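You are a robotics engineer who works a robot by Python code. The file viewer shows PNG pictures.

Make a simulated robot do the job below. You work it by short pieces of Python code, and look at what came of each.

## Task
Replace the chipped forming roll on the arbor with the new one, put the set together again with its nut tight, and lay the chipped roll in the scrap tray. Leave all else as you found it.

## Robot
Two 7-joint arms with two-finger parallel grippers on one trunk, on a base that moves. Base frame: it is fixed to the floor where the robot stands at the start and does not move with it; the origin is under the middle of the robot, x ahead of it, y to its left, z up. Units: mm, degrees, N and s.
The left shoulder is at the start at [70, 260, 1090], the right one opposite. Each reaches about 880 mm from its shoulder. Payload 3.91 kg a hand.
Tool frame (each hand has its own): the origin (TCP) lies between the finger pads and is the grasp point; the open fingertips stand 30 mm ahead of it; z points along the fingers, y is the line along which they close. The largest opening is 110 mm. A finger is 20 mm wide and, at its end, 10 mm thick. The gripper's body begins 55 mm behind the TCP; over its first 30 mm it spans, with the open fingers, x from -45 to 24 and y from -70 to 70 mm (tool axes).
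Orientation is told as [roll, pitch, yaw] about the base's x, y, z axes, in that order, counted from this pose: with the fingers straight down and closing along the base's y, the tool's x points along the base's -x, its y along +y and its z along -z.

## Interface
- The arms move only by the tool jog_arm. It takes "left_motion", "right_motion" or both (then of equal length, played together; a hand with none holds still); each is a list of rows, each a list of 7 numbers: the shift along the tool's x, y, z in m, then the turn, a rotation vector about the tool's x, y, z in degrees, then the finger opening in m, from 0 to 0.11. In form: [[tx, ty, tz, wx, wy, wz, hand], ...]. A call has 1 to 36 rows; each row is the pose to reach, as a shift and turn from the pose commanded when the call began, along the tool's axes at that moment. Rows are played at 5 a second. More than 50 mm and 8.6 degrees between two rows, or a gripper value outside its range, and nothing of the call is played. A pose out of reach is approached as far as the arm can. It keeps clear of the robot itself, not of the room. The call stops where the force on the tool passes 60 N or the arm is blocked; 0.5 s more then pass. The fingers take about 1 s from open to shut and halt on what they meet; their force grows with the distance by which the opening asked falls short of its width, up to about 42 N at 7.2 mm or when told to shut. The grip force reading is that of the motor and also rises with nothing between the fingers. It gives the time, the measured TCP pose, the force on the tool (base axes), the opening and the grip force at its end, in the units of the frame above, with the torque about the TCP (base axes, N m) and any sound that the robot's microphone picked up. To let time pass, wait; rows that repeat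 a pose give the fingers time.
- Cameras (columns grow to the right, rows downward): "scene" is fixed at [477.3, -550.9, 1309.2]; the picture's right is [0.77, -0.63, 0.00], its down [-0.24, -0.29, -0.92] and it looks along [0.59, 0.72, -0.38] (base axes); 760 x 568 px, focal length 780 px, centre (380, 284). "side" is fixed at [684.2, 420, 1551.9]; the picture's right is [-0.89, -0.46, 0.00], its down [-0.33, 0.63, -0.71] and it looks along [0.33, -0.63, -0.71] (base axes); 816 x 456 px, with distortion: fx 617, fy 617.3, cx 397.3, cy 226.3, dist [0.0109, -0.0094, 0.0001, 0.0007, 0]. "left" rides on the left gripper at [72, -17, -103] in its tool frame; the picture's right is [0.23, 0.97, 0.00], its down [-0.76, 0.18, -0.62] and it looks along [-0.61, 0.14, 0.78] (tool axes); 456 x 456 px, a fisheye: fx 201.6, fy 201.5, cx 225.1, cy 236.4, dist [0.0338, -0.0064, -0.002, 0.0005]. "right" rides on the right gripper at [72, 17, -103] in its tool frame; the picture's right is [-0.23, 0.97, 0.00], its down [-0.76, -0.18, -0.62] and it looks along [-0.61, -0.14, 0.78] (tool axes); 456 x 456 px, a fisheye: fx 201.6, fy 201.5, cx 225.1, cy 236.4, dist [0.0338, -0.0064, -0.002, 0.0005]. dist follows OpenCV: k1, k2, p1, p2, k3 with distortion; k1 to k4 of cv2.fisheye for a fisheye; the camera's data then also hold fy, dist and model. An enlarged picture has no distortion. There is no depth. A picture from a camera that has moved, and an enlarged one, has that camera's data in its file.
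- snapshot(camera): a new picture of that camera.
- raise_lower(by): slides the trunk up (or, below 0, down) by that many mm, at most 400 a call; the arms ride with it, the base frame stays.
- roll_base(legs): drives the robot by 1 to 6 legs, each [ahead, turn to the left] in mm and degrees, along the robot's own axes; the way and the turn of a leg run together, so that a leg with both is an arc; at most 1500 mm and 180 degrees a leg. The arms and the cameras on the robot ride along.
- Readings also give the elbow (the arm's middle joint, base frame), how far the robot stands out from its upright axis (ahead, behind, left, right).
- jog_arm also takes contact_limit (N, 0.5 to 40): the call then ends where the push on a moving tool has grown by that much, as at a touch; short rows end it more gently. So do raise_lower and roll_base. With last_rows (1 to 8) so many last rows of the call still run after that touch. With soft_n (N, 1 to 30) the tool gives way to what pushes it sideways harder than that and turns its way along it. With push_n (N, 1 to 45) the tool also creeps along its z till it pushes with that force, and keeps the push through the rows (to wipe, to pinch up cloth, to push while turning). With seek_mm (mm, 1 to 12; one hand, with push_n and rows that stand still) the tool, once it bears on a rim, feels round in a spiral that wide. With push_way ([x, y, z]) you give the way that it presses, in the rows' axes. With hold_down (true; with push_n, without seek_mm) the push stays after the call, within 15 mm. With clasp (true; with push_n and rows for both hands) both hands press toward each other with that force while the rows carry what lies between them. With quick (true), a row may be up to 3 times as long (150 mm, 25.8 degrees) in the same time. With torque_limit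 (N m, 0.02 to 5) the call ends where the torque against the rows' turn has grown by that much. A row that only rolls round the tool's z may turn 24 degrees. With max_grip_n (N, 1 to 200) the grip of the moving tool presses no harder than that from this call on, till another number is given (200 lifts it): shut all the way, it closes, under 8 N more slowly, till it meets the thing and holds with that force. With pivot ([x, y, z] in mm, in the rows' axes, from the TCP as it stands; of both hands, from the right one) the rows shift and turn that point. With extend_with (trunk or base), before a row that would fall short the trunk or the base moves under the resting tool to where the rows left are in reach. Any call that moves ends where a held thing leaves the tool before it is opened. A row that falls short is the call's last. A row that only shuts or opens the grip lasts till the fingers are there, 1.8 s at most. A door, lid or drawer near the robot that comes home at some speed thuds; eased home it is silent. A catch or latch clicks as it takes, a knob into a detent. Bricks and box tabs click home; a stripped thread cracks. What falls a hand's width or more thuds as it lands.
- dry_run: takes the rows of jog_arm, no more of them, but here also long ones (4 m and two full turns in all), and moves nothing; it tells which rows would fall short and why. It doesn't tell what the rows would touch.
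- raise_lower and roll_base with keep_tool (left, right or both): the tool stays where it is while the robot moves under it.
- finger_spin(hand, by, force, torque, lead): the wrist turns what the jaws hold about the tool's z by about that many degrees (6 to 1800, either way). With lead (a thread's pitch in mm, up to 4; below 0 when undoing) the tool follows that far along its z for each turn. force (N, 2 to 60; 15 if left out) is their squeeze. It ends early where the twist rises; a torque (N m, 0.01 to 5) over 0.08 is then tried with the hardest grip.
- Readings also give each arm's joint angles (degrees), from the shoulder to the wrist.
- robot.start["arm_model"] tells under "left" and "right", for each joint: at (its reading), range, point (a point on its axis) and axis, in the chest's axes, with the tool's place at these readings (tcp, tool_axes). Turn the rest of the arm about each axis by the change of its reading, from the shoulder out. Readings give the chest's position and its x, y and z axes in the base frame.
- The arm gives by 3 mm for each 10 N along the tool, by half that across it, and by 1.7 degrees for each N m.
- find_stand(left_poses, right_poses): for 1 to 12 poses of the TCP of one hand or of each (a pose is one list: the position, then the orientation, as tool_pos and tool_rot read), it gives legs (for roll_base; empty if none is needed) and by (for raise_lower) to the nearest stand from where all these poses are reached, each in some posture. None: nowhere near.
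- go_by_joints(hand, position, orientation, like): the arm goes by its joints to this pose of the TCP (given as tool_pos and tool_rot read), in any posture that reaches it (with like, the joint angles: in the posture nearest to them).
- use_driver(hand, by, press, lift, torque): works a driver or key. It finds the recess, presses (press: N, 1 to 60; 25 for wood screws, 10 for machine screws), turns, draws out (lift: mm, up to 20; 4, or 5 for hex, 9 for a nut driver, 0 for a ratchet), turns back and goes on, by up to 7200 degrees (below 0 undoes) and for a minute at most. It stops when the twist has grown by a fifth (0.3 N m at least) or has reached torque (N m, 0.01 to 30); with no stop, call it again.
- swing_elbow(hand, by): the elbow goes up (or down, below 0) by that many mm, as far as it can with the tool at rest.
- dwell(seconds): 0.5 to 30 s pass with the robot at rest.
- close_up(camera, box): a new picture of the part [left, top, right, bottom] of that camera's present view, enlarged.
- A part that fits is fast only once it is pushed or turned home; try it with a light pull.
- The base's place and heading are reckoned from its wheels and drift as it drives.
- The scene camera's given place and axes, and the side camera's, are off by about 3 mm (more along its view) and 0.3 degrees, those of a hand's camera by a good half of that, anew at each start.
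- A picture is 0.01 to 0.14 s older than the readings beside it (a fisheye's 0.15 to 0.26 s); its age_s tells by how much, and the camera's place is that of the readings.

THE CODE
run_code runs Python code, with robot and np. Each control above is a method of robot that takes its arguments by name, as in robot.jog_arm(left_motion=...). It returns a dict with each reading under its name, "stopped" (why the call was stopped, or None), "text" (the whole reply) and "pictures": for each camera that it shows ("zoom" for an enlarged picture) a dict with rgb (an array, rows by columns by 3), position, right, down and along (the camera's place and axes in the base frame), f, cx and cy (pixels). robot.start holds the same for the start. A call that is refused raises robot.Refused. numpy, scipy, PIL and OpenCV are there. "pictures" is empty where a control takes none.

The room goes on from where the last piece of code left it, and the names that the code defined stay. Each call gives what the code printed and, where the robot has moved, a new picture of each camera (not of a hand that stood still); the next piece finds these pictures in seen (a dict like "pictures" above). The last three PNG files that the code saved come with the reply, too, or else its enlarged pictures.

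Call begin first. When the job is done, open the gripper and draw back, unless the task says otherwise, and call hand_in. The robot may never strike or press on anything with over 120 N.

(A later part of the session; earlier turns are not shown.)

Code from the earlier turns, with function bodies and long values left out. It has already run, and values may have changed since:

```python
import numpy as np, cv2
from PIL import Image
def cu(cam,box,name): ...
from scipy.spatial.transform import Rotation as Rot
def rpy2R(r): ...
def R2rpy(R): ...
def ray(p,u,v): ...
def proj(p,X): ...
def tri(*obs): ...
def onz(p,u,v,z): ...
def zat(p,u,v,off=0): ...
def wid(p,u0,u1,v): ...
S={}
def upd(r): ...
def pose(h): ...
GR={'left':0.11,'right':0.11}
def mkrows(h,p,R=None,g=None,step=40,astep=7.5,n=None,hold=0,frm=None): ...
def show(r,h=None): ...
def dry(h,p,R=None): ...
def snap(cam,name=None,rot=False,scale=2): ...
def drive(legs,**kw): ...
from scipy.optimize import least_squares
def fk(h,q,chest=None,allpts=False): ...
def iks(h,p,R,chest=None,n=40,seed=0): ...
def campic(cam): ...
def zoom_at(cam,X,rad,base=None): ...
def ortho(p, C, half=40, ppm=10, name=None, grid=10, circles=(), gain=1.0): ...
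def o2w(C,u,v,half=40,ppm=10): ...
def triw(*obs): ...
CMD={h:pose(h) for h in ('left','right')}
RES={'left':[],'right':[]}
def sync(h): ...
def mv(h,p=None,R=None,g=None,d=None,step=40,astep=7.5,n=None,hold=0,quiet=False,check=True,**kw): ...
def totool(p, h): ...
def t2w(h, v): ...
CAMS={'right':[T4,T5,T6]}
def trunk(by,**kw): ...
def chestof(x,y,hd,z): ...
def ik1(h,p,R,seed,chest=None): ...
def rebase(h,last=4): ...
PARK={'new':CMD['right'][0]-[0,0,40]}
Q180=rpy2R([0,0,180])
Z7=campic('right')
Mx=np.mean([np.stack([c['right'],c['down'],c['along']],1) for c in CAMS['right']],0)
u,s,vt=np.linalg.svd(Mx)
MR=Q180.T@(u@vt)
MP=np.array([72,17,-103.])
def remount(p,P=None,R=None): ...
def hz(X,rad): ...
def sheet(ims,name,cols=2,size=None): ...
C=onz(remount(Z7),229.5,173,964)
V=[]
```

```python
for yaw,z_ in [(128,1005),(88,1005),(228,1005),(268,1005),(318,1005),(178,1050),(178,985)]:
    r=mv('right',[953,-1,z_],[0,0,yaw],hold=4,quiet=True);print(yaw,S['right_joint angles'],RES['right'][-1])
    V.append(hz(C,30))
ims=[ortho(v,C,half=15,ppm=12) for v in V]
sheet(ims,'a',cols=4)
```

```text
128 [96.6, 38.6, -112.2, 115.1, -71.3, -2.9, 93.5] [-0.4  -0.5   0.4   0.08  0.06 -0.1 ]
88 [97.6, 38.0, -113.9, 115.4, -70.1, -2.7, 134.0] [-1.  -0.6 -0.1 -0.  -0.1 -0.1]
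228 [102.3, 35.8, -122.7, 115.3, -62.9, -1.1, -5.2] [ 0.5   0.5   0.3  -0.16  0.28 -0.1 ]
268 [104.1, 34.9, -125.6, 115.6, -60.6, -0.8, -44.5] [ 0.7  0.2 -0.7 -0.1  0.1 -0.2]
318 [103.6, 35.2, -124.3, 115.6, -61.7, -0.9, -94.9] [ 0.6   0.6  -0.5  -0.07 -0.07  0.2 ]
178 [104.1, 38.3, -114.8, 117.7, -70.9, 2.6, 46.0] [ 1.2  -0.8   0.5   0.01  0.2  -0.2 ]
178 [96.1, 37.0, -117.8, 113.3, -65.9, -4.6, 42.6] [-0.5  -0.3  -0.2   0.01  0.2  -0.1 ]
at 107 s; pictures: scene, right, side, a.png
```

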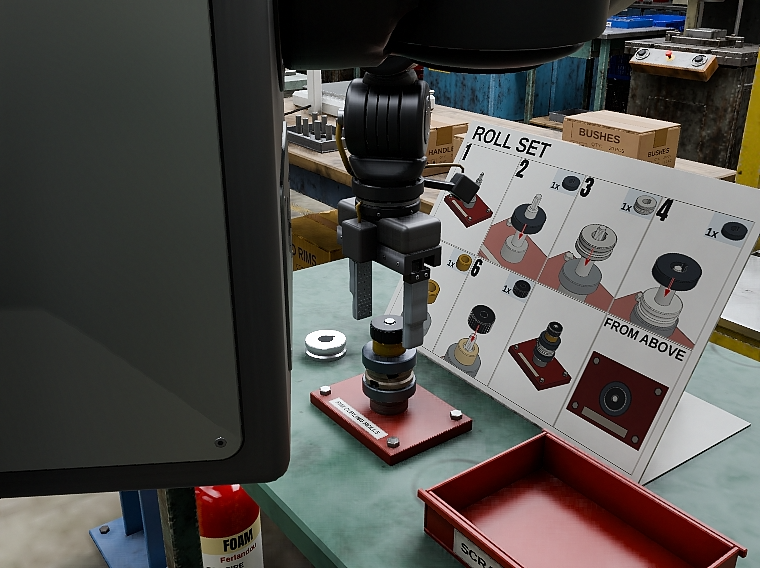

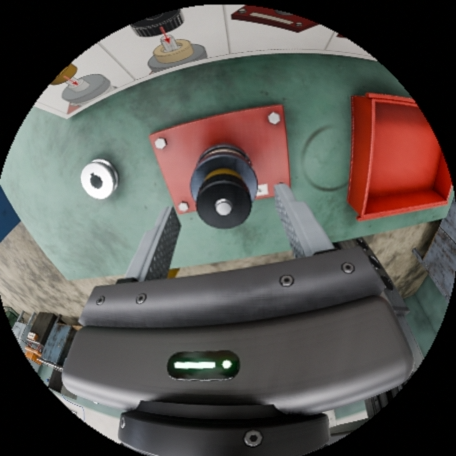

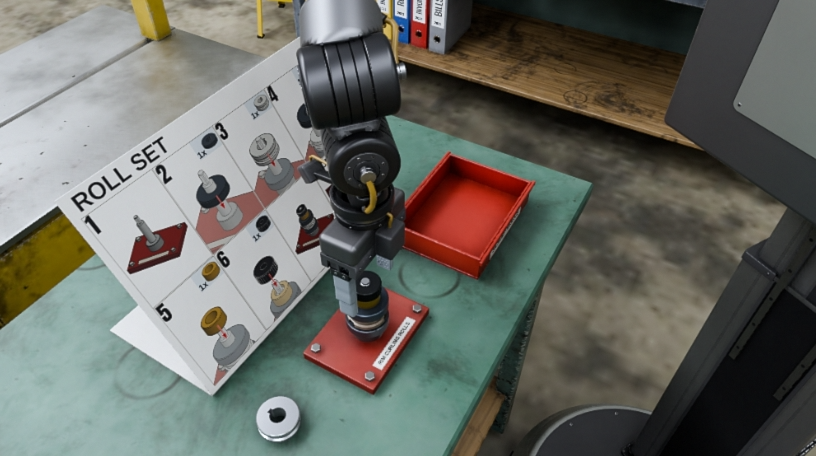

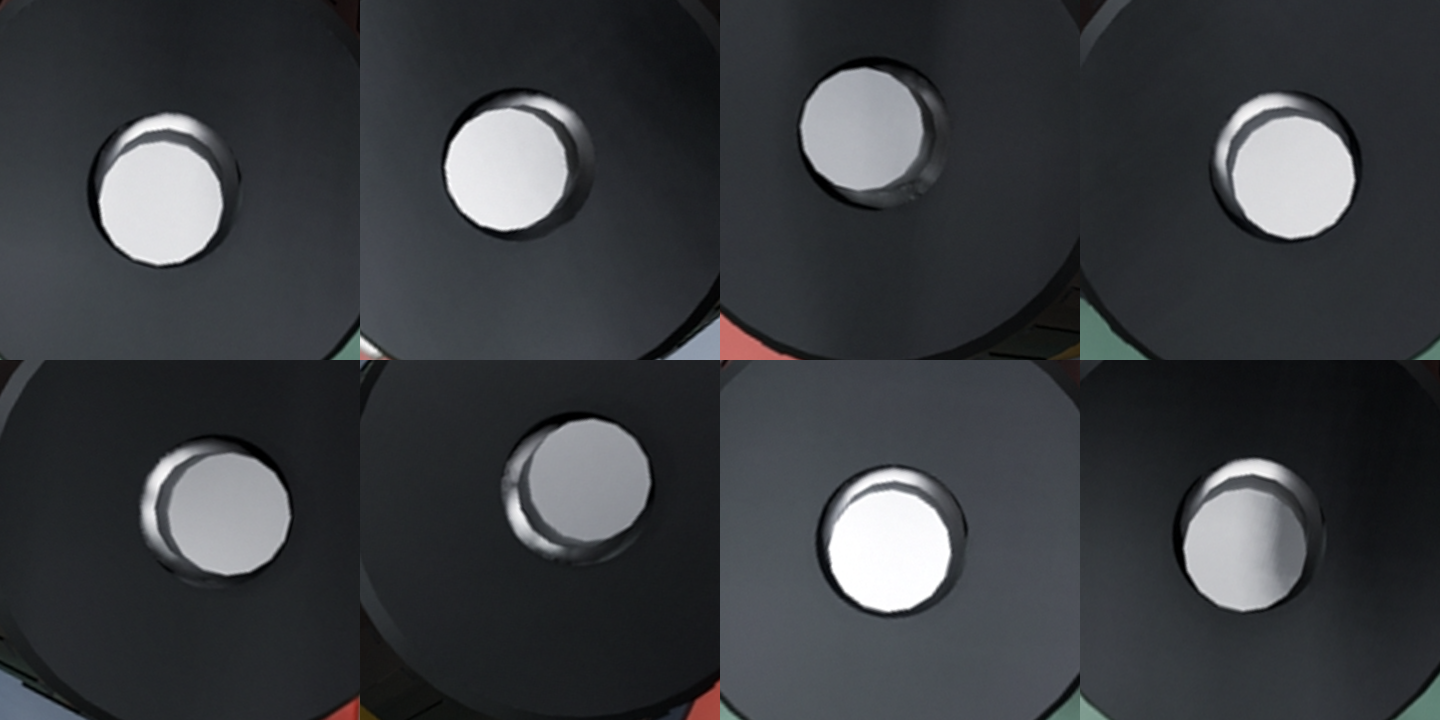

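```python
cen=[(160.5,203.5),(146,170),(142,129),(214,177),(230,153),(230,119),(170,190),(165,190)]
obs=[]
for v,(a,b) in zip(V,cen):
    W=o2w(C,a,b,15,12);obs.append((v,proj(v,W)[0]))
def fres(x,useoff=True):
    out=[]
    for v,uv in obs:
        P,R=v['tool'];q=dict(v);q['position']=P+R@(MP+[x[3],x[4],0])
        out+=list(onz(q,uv[0],uv[1],x[2])[:2]-x[:2])
    return np.array(out+[0.1*x[3],0.1*x[4]])
s=least_squares(fres,[953,-1,964,0,0]);print(s.x);print(s.fun[:-2].reshape(-1,2))
```

```text
[956.84  -2.07 966.85   2.45   0.67]
[[-0.94  0.81]
 [-0.47 -0.53]
 [ 0.15 -0.36]
 [ 0.71 -0.2 ]
 [ 0.47  0.12]
 [-0.1  -0.37]
 [-0.19  0.14]
 [ 0.37  0.39]]
at 107 s; pictures: none, as the robot has not moved
```

```python
AX=np.array([957.,-2.1])
r=mv('right',[AX[0],AX[1],1010],[0,0,178],hold=1)
r=mv('right',g=0.0,hold=1,max_grip_n=15)
r=mv('right',[AX[0],AX[1],1001],hold=1)
r=mv('right',[AX[0],AX[1],988],step=0.6,contact_limit=3)
r2=upd(robot.dwell(seconds=1));show(r2,'right')
a=cu('scene',[350,285,430,345],'a')
```

```text
right pos [957.4, -2.0, 1010.7] rot [0.0, -0.2, 177.9] F [0.7, -0.2, -0.2] T [0.02, 0.0, -0.01] w 75.2 gf 0.0 q [98.9, 38.1, -116.6, 114.7, -67.9, -2.1, 43.1]
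   cmd [ 957.    -2.1 1010. ] [  0.   0. 178.]
right pos [956.9, -2.2, 1010.7] rot [-0.1, -0.1, 177.8] F [-0.7, -0.2, -0.5] T [0.01, -0.02, -0.01] w 0.0 gf 32.5 q [98.8, 38.1, -116.4, 114.9, -68.1, -2.4, 43.3]
   cmd [ 957.    -2.1 1010. ] [  0.   0. 178.]
right pos [956.2, -2.0, 1000.0] rot [-0.1, -0.1, 177.8] F [-0.1, 0.4, -0.5] T [0.03, 0.0, -0.01] w 0.0 gf 32.3 q [97.6, 37.9, -116.6, 114.2, -67.5, -3.3, 42.8]
   cmd [ 957.    -2.1 1001. ] [  0.   0. 178.]
right pos [957.2, -3.5, 997.1] rot [-0.1, -0.1, 177.8] F [0.0, 0.4, 0.5] T [-0.01, -0.01, -0.03] w 0.0 gf 32.4 q [97.1, 37.9, -116.7, 113.9, -67.2, -3.7, 42.5]
STOPPED stopped in row 11 (right hand): the force on the tool changed by as much as was asked; the commanded pose now lies on the row's line, as far along as the tool got
   cmd [957.   -2.1 997.1] [  0.   0. 178.]
right pos [957.2, -3.5, 997.1] rot [-0.1, -0.1, 177.8] F [-0.5, -1.1, 0.2] T [-0.04, 0.0, -0.01] w 0.0 gf 32.8 q [97.1, 37.9, -116.7, 113.9, -67.2, -3.7, 42.5]
at 117 s; pictures: scene, right, side, a.png
```

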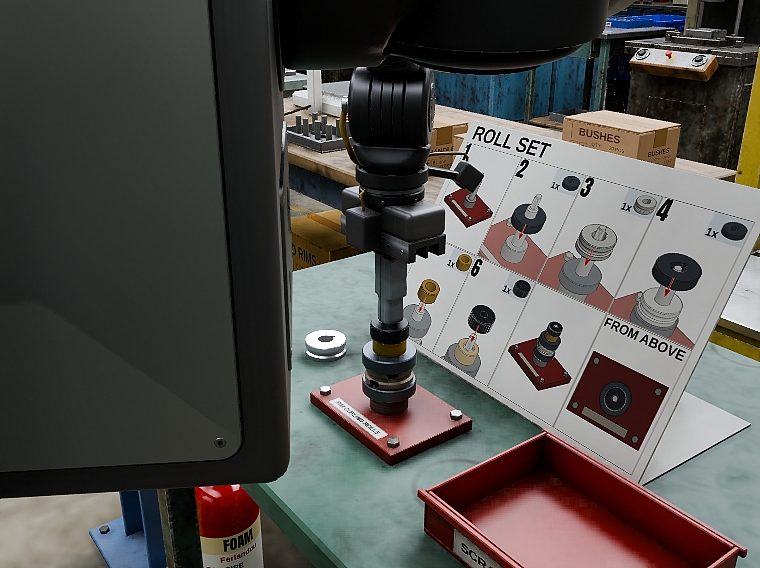

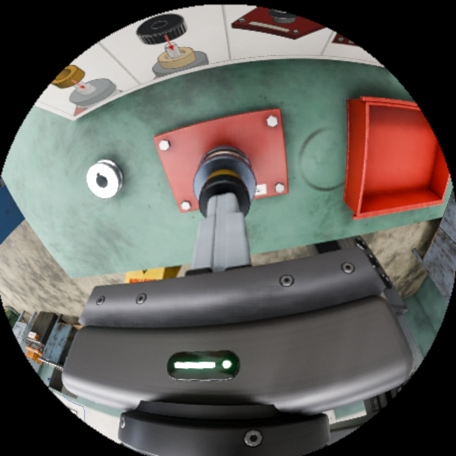

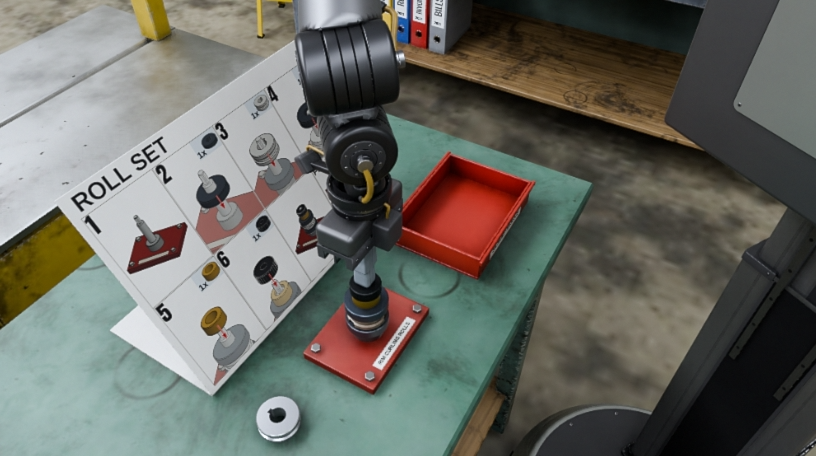

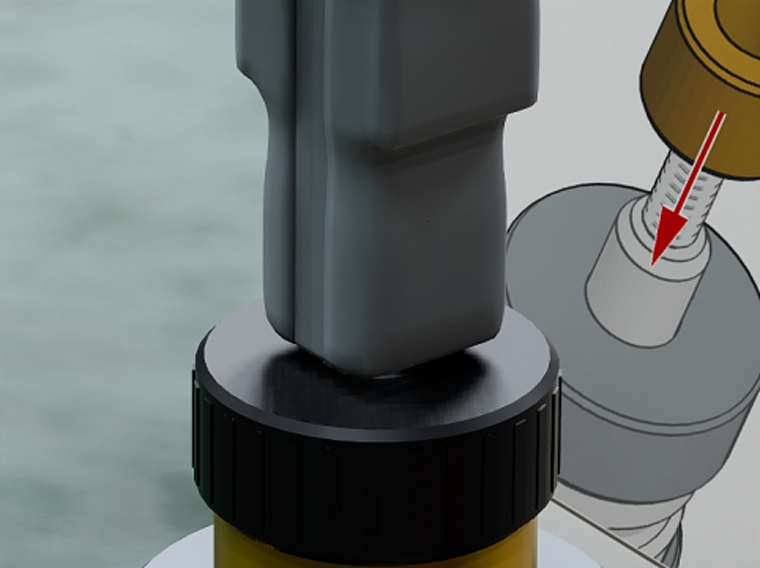

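```python
MP=np.array([72+2.45,17+0.67,-103.])
r=mv('right',[956.6,-1.8,1006],hold=1)
r=mv('right',g=0.06,hold=1,max_grip_n=200)
r=mv('right',[956.6,-1.8,980],step=8,hold=2,contact_limit=8)
b0=upd(robot.dwell(seconds=1));show(b0,'right')
r=mv('right',g=0.0,hold=3,max_grip_n=200)
b1=upd(robot.dwell(seconds=1));show(b1,'right')
a=cu('scene',[345,295,435,365],'a')
zz=hz([*AX,965],30);ortho(zz,[*AX,965],half=30,ppm=12,name='b',circles=(5,20))
```

```text
right pos [955.5, -1.9, 1005.9] rot [-0.1, -0.1, 177.8] F [0.2, -0.1, -0.7] T [0.04, 0.0, -0.01] w 0.0 gf 32.8 q [98.0, 38.0, -116.3, 114.5, -68.0, -2.9, 43.1]
   cmd [ 956.6   -1.8 1006. ] [  0.   0. 178.]
right pos [956.8, -2.2, 1004.0] rot [-0.1, -0.1, 177.8] F [0.7, -0.8, 0.3] T [0.0, -0.01, 0.03] w 59.7 gf 0.0 q [98.0, 38.0, -116.2, 114.4, -68.0, -2.8, 42.9]
   cmd [ 956.6   -1.8 1006. ] [  0.   0. 178.]
right pos [956.4, -0.4, 979.0] rot [-0.1, -0.1, 177.8] F [1.0, 0.6, -0.5] T [0.02, -0.02, 0.03] w 59.7 gf 0.1 q [94.7, 37.4, -116.8, 112.3, -66.3, -5.4, 41.4]
   cmd [956.6  -1.8 980. ] [  0.   0. 178.]
right pos [956.5, -0.5, 979.2] rot [-0.1, -0.1, 177.8] F [0.1, 0.5, 0.1] T [0.02, 0.01, 0.0] w 59.7 gf 0.0 q [94.7, 37.4, -116.8, 112.3, -66.3, -5.3, 41.4]
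right pos [956.8, -1.5, 978.1] rot [0.0, -0.2, 177.9] F [-2.8, -3.4, 1.1] T [0.01, 0.03, 0.03] w 39.1 gf 41.5 q [94.7, 37.5, -116.8, 112.3, -66.4, -5.2, 41.4]
   cmd [956.6  -1.8 980. ] [  0.   0. 178.]
right pos [956.8, -1.5, 978.1] rot [0.0, -0.2, 177.9] F [-2.7, -2.8, 0.1] T [0.12, -0.05, -0.01] w 39.1 gf 41.7 q [94.7, 37.5, -116.8, 112.3, -66.3, -5.2, 41.3]
at 124 s; pictures: scene, right, side, a.png, b.png
```

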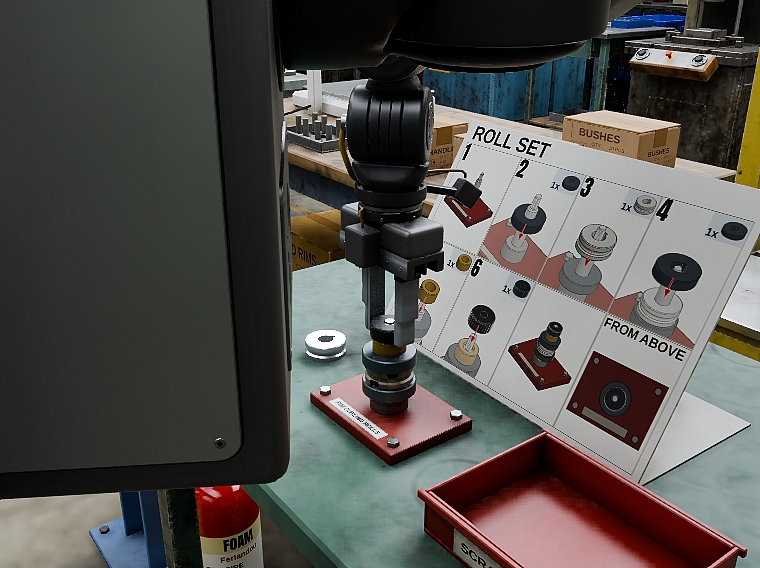

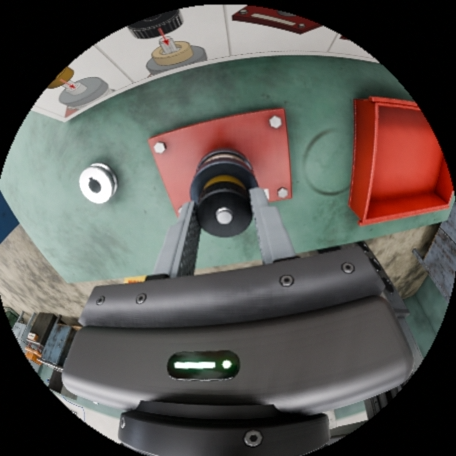

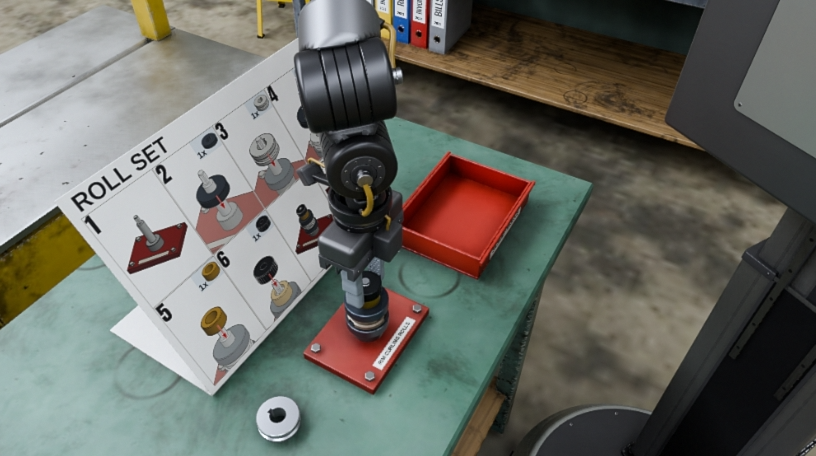

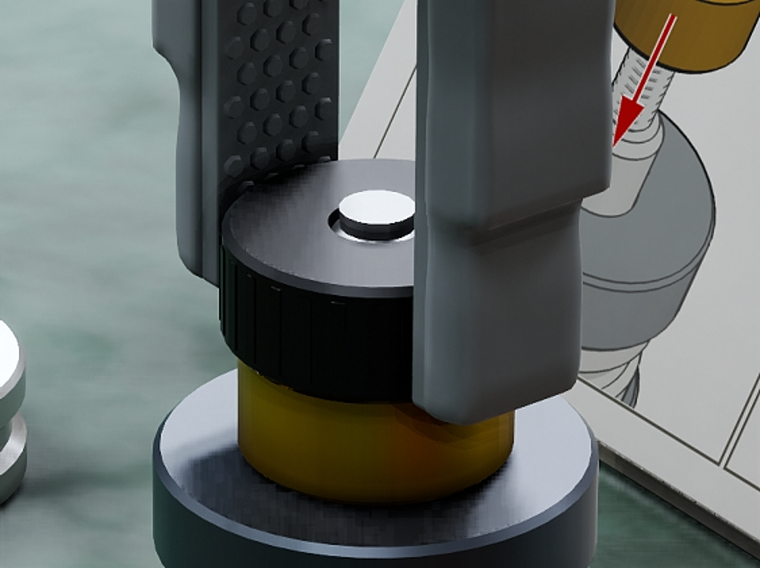

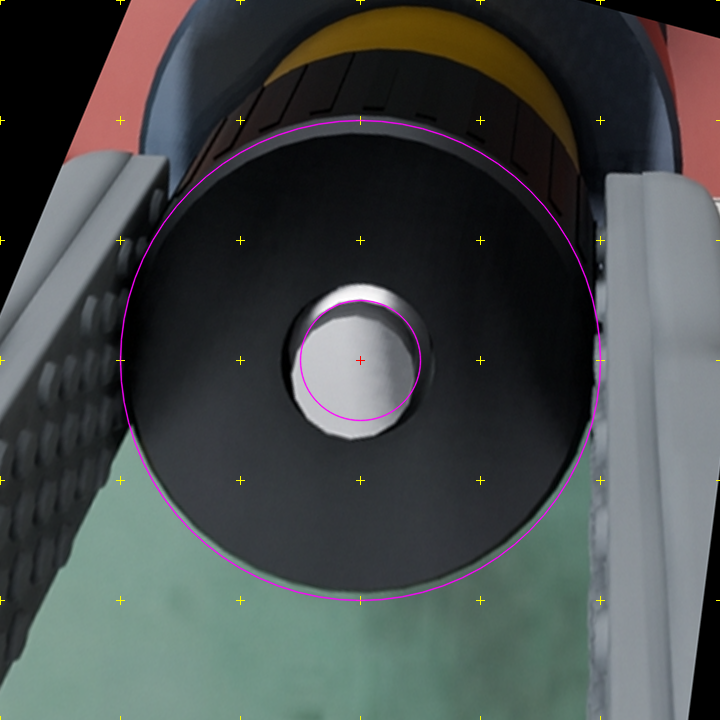

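```python
r=mv('right',[956.4,-2.1,980],hold=2,quiet=True)
yaw=178
for i in range(10):
    yaw+=0.7 if i<7 else 3
    r=mv('right',R=[0,0,yaw],hold=2,quiet=True)
    print(round(yaw,1),S['right_tool_rot'],S['right_ft_force'],S['right_ft_torque'],S['right_gripper_width'])
    if abs(S['right_ft_torque'][2])>2: break
print(r['text'])
zz=hz([*AX,965],30);ortho(zz,[*AX,965],half=30,ppm=12,name='b',circles=(5,20),gain=1.5)
```

```text
178.7 [0.1, -0.2, 178.3] [-2.0, -2.4, 0.4] [-0.12, 0.04, -0.13] 39.1
179.4 [0.0, -0.1, 179.2] [-0.7, -0.6, -0.4] [0.11, -0.06, -0.2] 39.1
180.1 [0.1, -0.1, 179.7] [-1.5, 0.0, 1.3] [0.02, 0.03, -0.15] 39.1
180.8 [0.1, -0.1, -179.7] [-1.2, 1.3, 0.5] [-0.09, -0.01, -0.17] 39.1
181.5 [0.1, -0.1, -178.9] [-1.5, -0.6, 0.4] [0.15, -0.13, -0.18] 39.1
182.2 [0.0, -0.1, -178.1] [1.5, 1.5, 0.6] [-0.08, 0.14, -0.12] 39.1
182.9 [0.1, -0.1, -177.4] [2.2, 1.4, 1.2] [-0.07, 0.01, -0.1] 39.1
185.9 [0.1, 0.0, -174.4] [1.8, 2.4, 1.2] [-0.1, 0.09, -0.1] 39.1
188.9 [0.2, 0.0, -171.3] [0.1, -0.9, 0.6] [-0.06, 0.1, -0.09] 39.1
191.9 [0.1, 0.0, -168.4] [0.2, -0.5, 0.8] [-0.16, 0.18, 0.0] 39.1
clock: 131.5
left_tool_pos: [579.5, 314.9, 1484.6]
left_tool_rot: [0.1, -55.2, 76.1]
left_ft_force: [-0.3, -0.1, -0.5]
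left_mean force: [0.22, 0.58, 0.26]
left_ft_torque: [-0.01, 0.0, 0.0]
left_gripper_width: 110.1
left_grip_force: 0.0
left_joint angles: [161.4, 17.8, -120.5, 114.9, -76.8, 6.5, -166.1]
left_elbow: [296.9, 126.1, 1672.6]
right_tool_pos: [956.8, -1.6, 978.2]
right_tool_rot: [0.1, 0.0, -168.4]
right_ft_force: [0.2, -0.5, 0.8]
right_mean force: [-0.2, -0.46, 0.5]
right_ft_torque: [-0.16, 0.18, 0.0]
right_gripper_width: 39.1
right_grip_force: 41.7
right_joint angles: [95.0, 37.4, -117.3, 112.5, -66.0, -5.3, 27.9]
right_elbow: [1081.8, -172.6, 1342.0]
right joints allow a turn about the tool's z of: [140.0, -200.0]
trunk travel left (down, up): [-840.0, 100.0]
robot x, y, heading: [474.2, -238.5, 56.0]
stands out: [569.0, 284.0, 422.0, 545.0]
chest position: [474.2, -238.3, 1331.2]
chest axes: [[0.5535, 0.8328, -0.0001], [-0.8328, 0.5535, 0.0], [0.0001, 0.0, 1.0]]
at 132 s; pictures: scene, right, side, b.png
```

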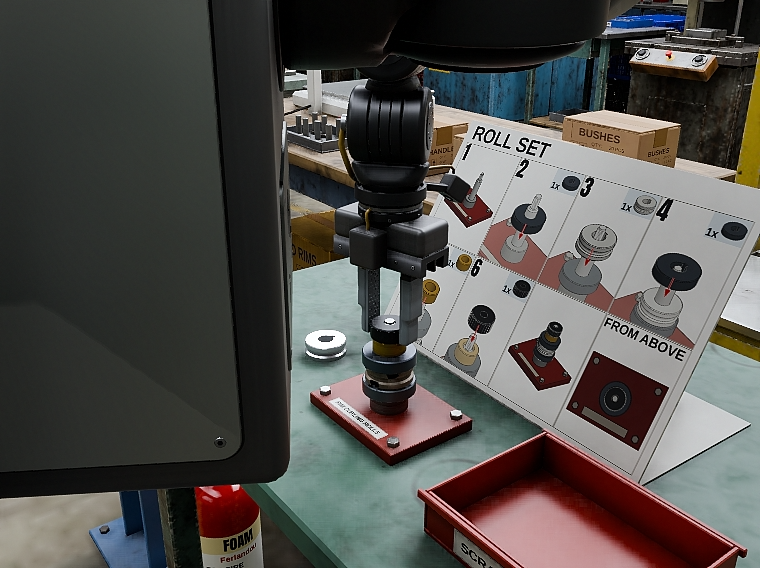

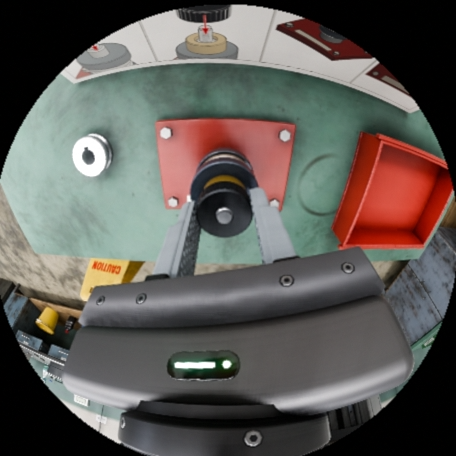

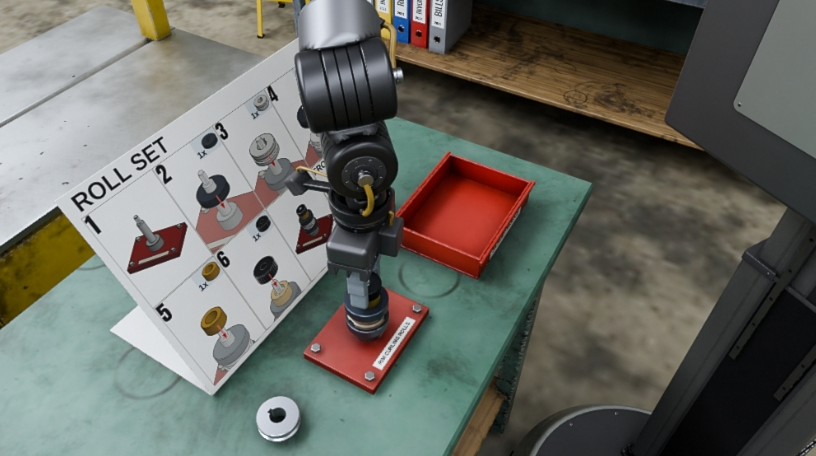

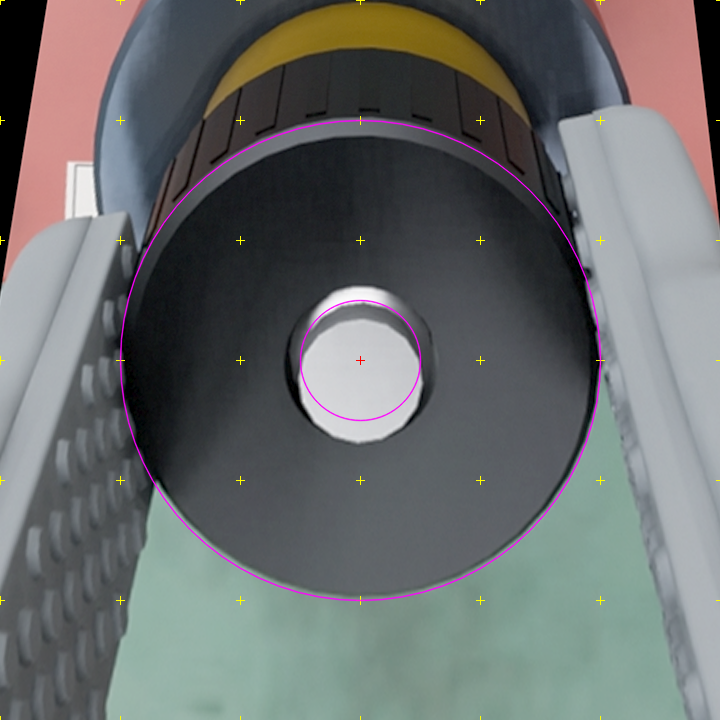

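```python
N0=cu('scene',[345,295,435,365],'a')
r=upd(robot.finger_spin(hand='right',by=-720,force=20,lead=-2.0));print(r['text'])
N1=cu('scene',[345,295,435,365],'b')
```

```text
clock: 181.7
left_tool_pos: [579.6, 315.0, 1484.5]
left_tool_rot: [0.0, -55.0, 76.1]
left_ft_force: [0.7, 0.9, 0.3]
left_mean force: [0.12, -0.06, -0.23]
left_ft_torque: [-0.02, 0.01, 0.01]
left_gripper_width: 110.1
left_grip_force: 0.1
left_joint angles: [161.2, 17.8, -120.5, 115.3, -76.8, 6.2, -165.8]
left_elbow: [297.8, 123.6, 1674.4]
right_tool_pos: [955.5, -2.2, 982.2]
right_tool_rot: [0.1, 0.2, 12.3]
right_ft_force: [0.2, 0.2, -0.1]
right_mean force: [-0.01, 0.12, 0.18]
right_ft_torque: [0.0, 0.02, 0.01]
right_gripper_width: 60.6
right_grip_force: 0.0
right_joint angles: [83.7, 40.4, -98.5, 111.6, -79.8, -9.1, -155.2]
right_elbow: [1081.8, -190.9, 1293.1]
trunk travel left (down, up): [-840.0, 100.0]
robot x, y, heading: [474.2, -238.5, 56.0]
stands out: [569.0, 284.0, 422.0, 552.0]
chest position: [475.4, -238.4, 1331.9]
chest axes: [[0.5535, 0.8328, -0.0001], [-0.8328, 0.5535, 0.0001], [0.0001, 0.0001, 1.0]]
fingers rolled: -720.0
strokes: 5
at 182 s; pictures: scene, right, side, a.png, b.png
```

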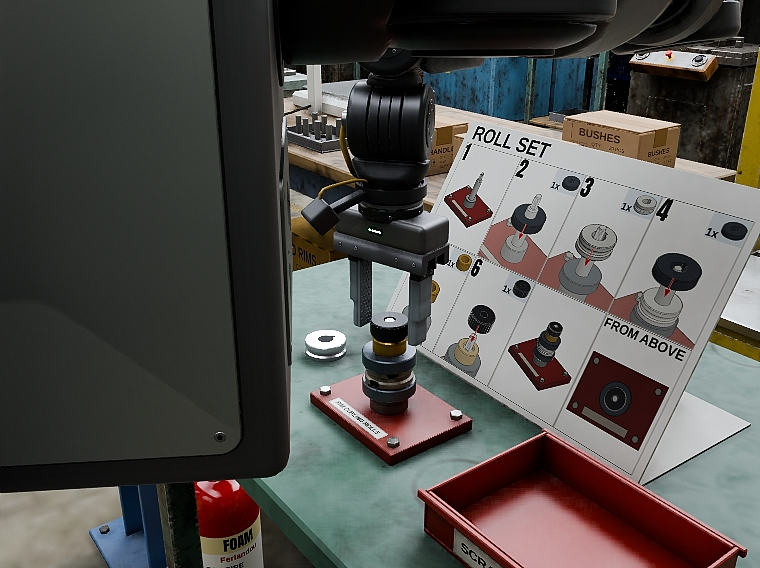

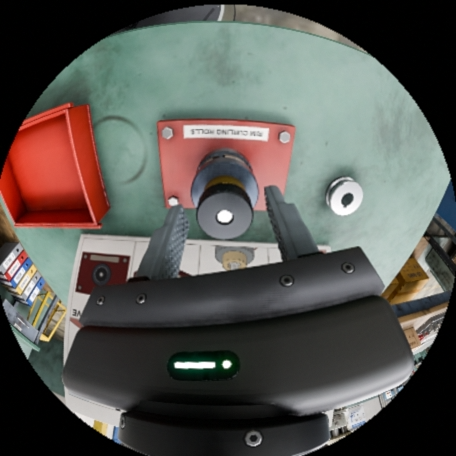

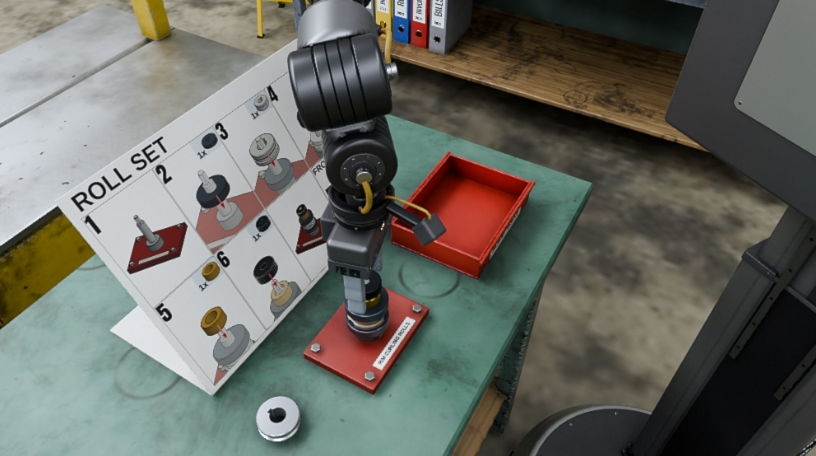

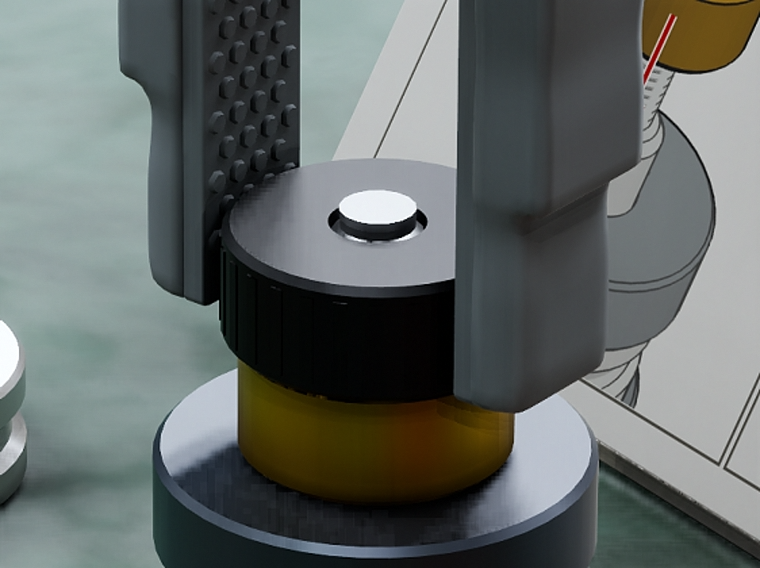

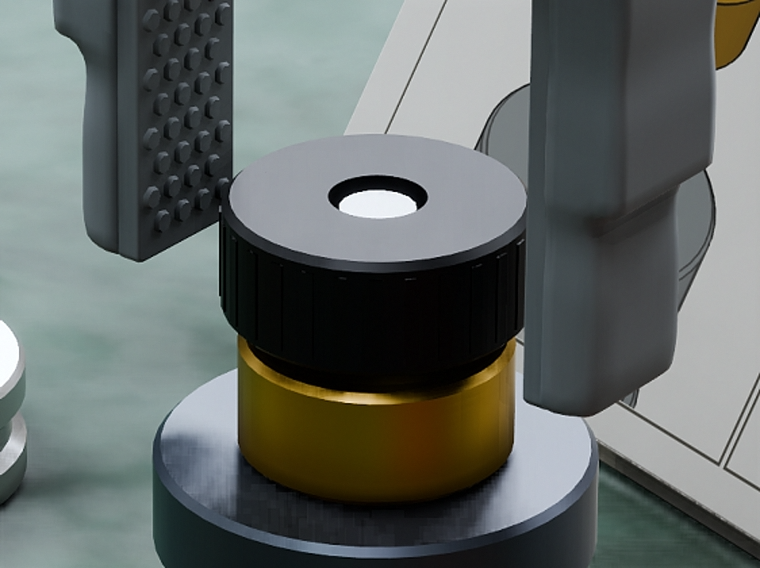

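```python
print(np.array(RES['right'][-14:]))
r=upd(robot.finger_spin(hand='right',by=-1800,force=20,lead=-1.75));show(r,'right');print(r['text'].split('chest axes')[1])
N2=cu('scene',[345,285,435,355],'b')
```

```text
[[ 0.2  -0.4  -2.    0.1   0.1  -0.2 ]
 [-0.2   1.4  -1.    0.1   0.1  -0.2 ]
 [ 0.2   0.3  -1.9   0.01  0.2  -0.1 ]
 [ 0.4   0.6  -1.9   0.01  0.2  -0.1 ]
 [ 0.4   0.6  -1.9  -0.09  0.2  -0.4 ]
 [ 0.4   0.6  -1.9   0.    0.1  -0.2 ]
 [ 0.4   0.6  -1.9  -0.1   0.1  -0.4 ]
 [ 0.4   0.6  -1.9  -0.1   0.1  -0.5 ]
 [ 0.4   0.6  -1.9  -0.1   0.1  -0.4 ]
 [ 0.4   0.6  -1.9  -0.    0.1  -0.3 ]
 [ 0.4   0.6  -1.9  -0.1   0.1  -0.3 ]
 [ 0.4   0.6  -1.9  -0.1  -0.01 -0.3 ]
 [ 0.4   0.5  -1.8  -0.2  -0.03 -0.2 ]
 [ 0.4   0.5  -1.8  -0.1  -0.02 -0.3 ]]
right pos [956.1, -2.2, 990.6] rot [-0.5, 0.7, 12.7] F [-0.1, -0.5, -1.9] T [-0.04, 0.01, -0.03] w 39.8 gf 19.5 q [86.8, 39.4, -103.9, 110.8, -76.3, -7.1, -155.5]
STOPPED it has come off its thread and is still held
: [[0.5535, 0.8328, -0.0003], [-0.8328, 0.5535, 0.0002], [0.0004, 0.0001, 1.0]]
fingers rolled: -900.0
strokes: 6
stopped: it has come off its thread and is still held
at 255 s; pictures: scene, right, side, b.png
```

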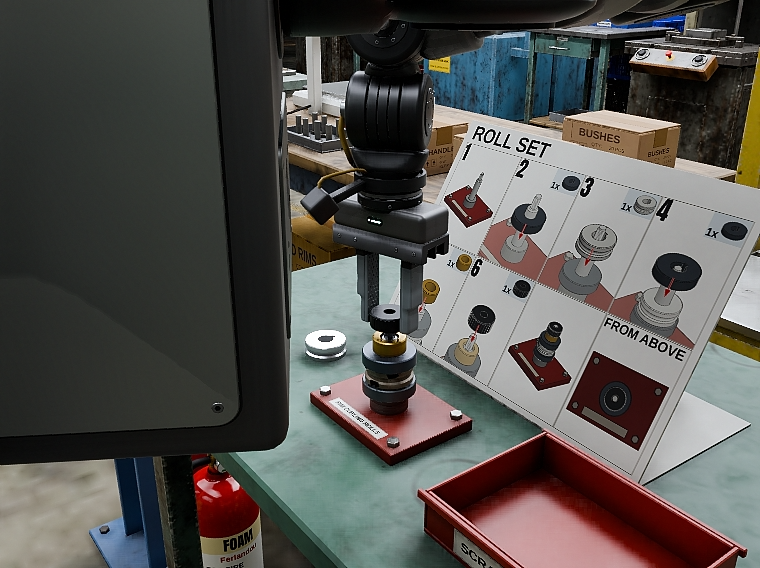

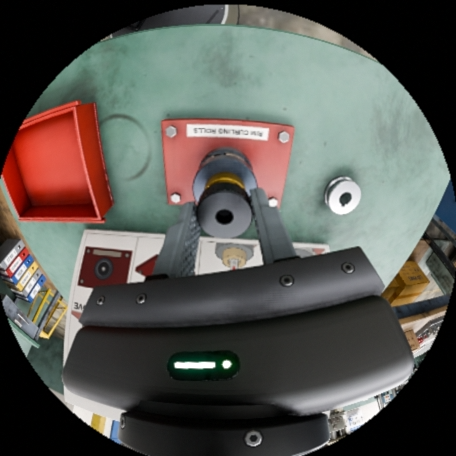

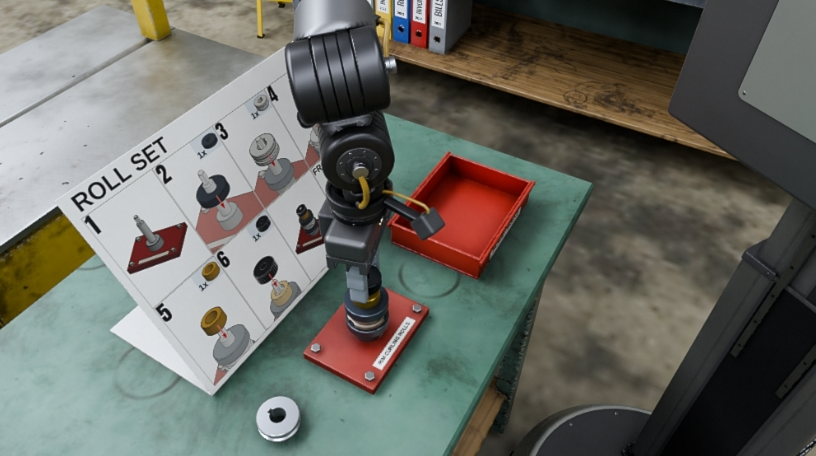

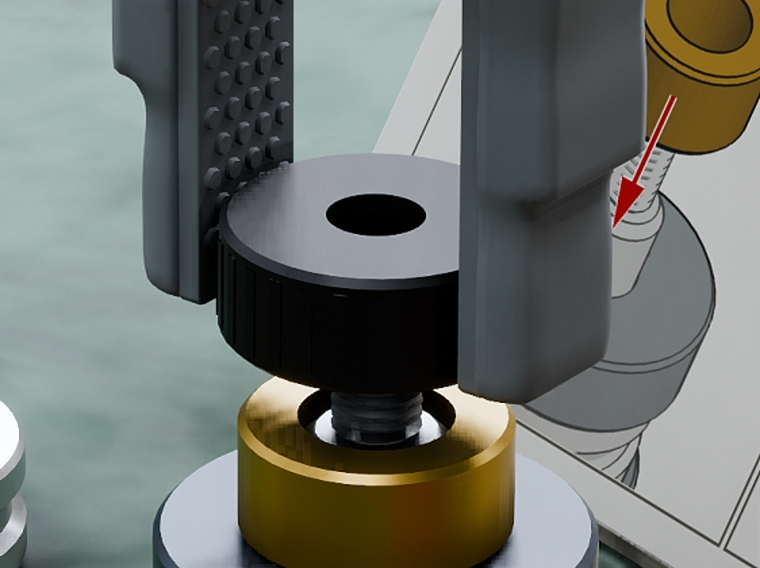

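```python
sync('right');GR['right']=0.0
r=mv('right',d=[0,0,22],step=2,hold=2,contact_limit=8)
if not r['stopped']:
    r=mv('right',[956.5,-2,1030],[0,0,12],hold=2)
    r=mv('right',[956.5,-2,1030],[0,0,285],hold=1)
    r=mv('right',[956.5,-2,1032],[0,0,178],hold=2)
    rebase('right',3)
    zz=hz([*AX,1015],30);ortho(zz,[*CMD['right'][0][:2],CMD['right'][0][2]-14],half=30,ppm=12,name='b',circles=(6,20),gain=1.5)
    a=cu('scene',[345,255,435,365],'a')
```

```text
right pos [956.9, -1.6, 1013.5] rot [-0.6, 0.7, 12.7] F [-0.2, -0.6, -2.4] T [0.01, -0.01, -0.02] w 39.6 gf 40.7 q [96.3, 37.9, -115.0, 113.3, -68.9, -2.7, -152.7]
   cmd [ 956.1   -2.2 1012.6] [-0.5  0.7 12.7]
right pos [956.2, -1.0, 1031.1] rot [0.0, -0.1, 12.2] F [0.5, -0.3, -1.2] T [0.0, 0.02, 0.02] w 39.6 gf 40.7 q [98.3, 38.4, -114.0, 115.3, -70.3, -2.1, -150.6]
   cmd [ 956.5   -2.  1030. ] [ 0.  0. 12.]
right pos [957.1, -2.7, 1031.4] rot [-0.1, 0.1, -75.0] F [0.2, 0.1, -1.5] T [0.03, -0.03, 0.02] w 39.6 gf 40.4 q [97.5, 39.0, -112.7, 115.1, -71.3, -2.1, -64.0]
   cmd [ 956.5   -2.  1030. ] [  0.   0. -75.]
right pos [956.4, -2.3, 1032.5] rot [0.1, -0.1, 178.2] F [-0.1, -0.1, -2.5] T [0.01, -0.01, -0.02] w 39.6 gf 40.3 q [96.9, 39.3, -110.8, 115.3, -72.9, -1.9, 42.9]
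   cmd [ 956.5   -2.  1032. ] [  0.   0. 178.]
rebase [ 0.07  0.    1.   -0.    0.04  0.13]
at 265 s; pictures: scene, right, side, b.png, a.png
```

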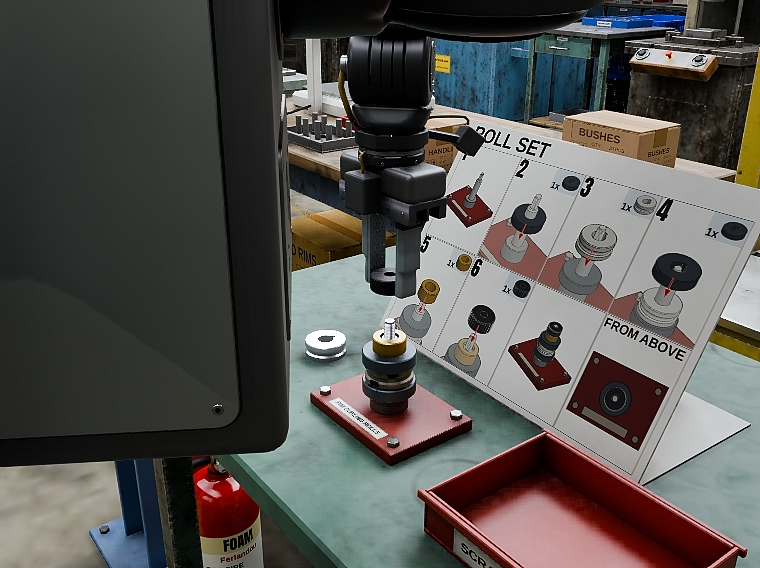

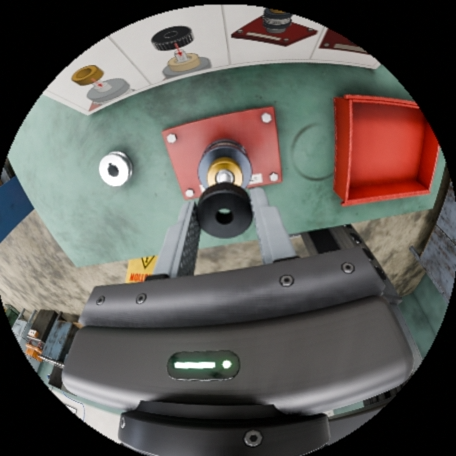

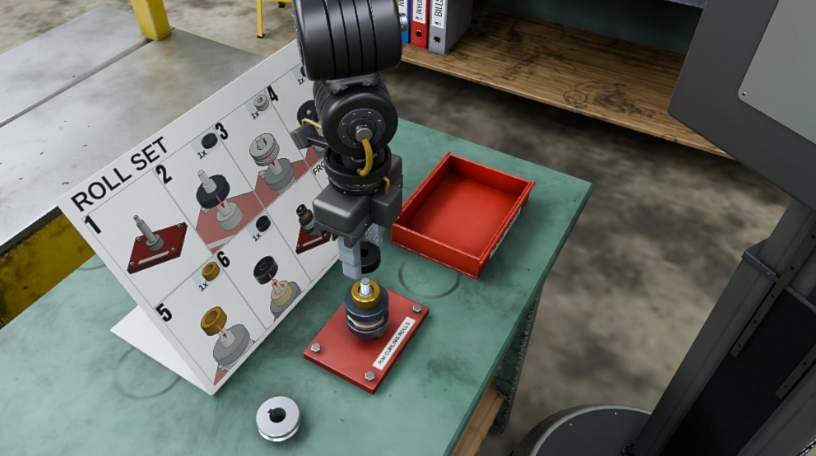

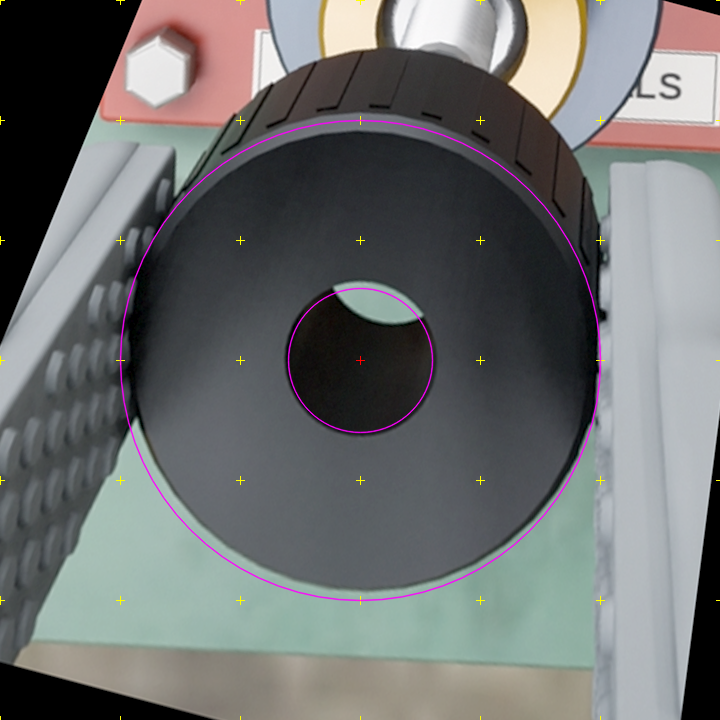

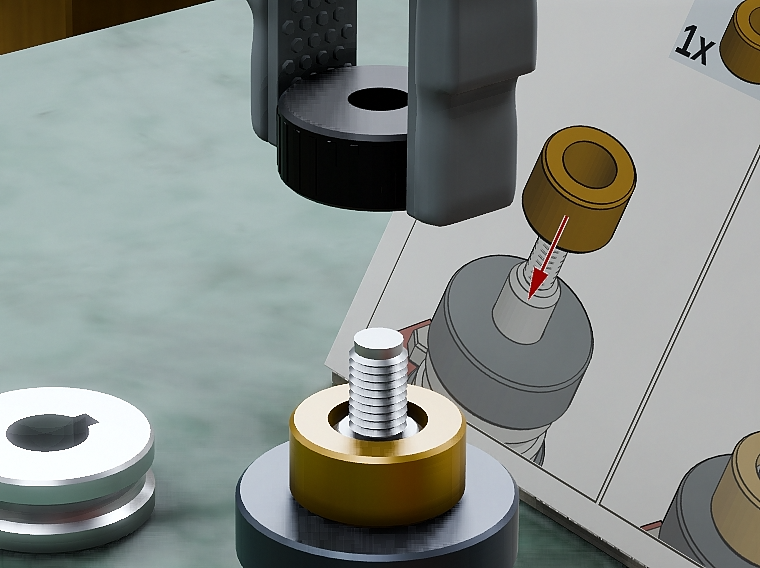

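```python
print(S['chest position'])
def place(name,xy,ztouch,gopen,yaw=178,zs=1030):
    h='right'
    mv(h,[xy[0],xy[1],zs],[0,0,yaw],step=30,quiet=True)
    mv(h,[xy[0],xy[1],ztouch+10],step=25,hold=2,quiet=True)
    r=mv(h,[xy[0],xy[1],ztouch-6],step=1.0,contact_limit=4)
    if not r['stopped']: raise RuntimeError('no touch')
    mv(h,d=[0,0,-0.5],hold=2)
    return r
def release(name,gopen,zs=1030):
    h='right'
    mv(h,g=gopen,hold=2,quiet=True)
    PARK[name]=CMD[h][0].copy()
    mv(h,d=[0,0,30],step=10,quiet=True)
    mv(h,[*CMD[h][0][:2],zs],step=35,hold=1)
    print(PARK)
place('nut',(845,215),881,0.06)
a=cu('scene',[200,330,330,430],'a')
```

```text
[476.3, -238.0, 1342.3]
right pos [846.4, 215.5, 881.4] rot [-0.1, 0.3, 177.7] F [-0.1, 0.1, -0.1] T [0.06, -0.05, 0.01] w 39.6 gf 40.5 q [79.2, -4.6, -121.5, 52.0, -59.0, 9.1, 30.8]
STOPPED stopped in row 12 (right hand): the force on the tool changed by as much as was asked; the commanded pose now lies on the row's line, as far along as the tool got
   cmd [845.  215.  881.4] [  0.   0. 178.]
right pos [846.6, 215.2, 881.6] rot [-0.1, 0.3, 177.7] F [0.9, 0.2, 0.1] T [0.06, 0.03, 0.01] w 39.6 gf 40.7 q [79.2, -4.4, -121.4, 52.3, -59.0, 8.9, 30.9]
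   cmd [845.  215.  880.9] [  0.   0. 178.]
at 273 s; pictures: scene, right, side, a.png
```

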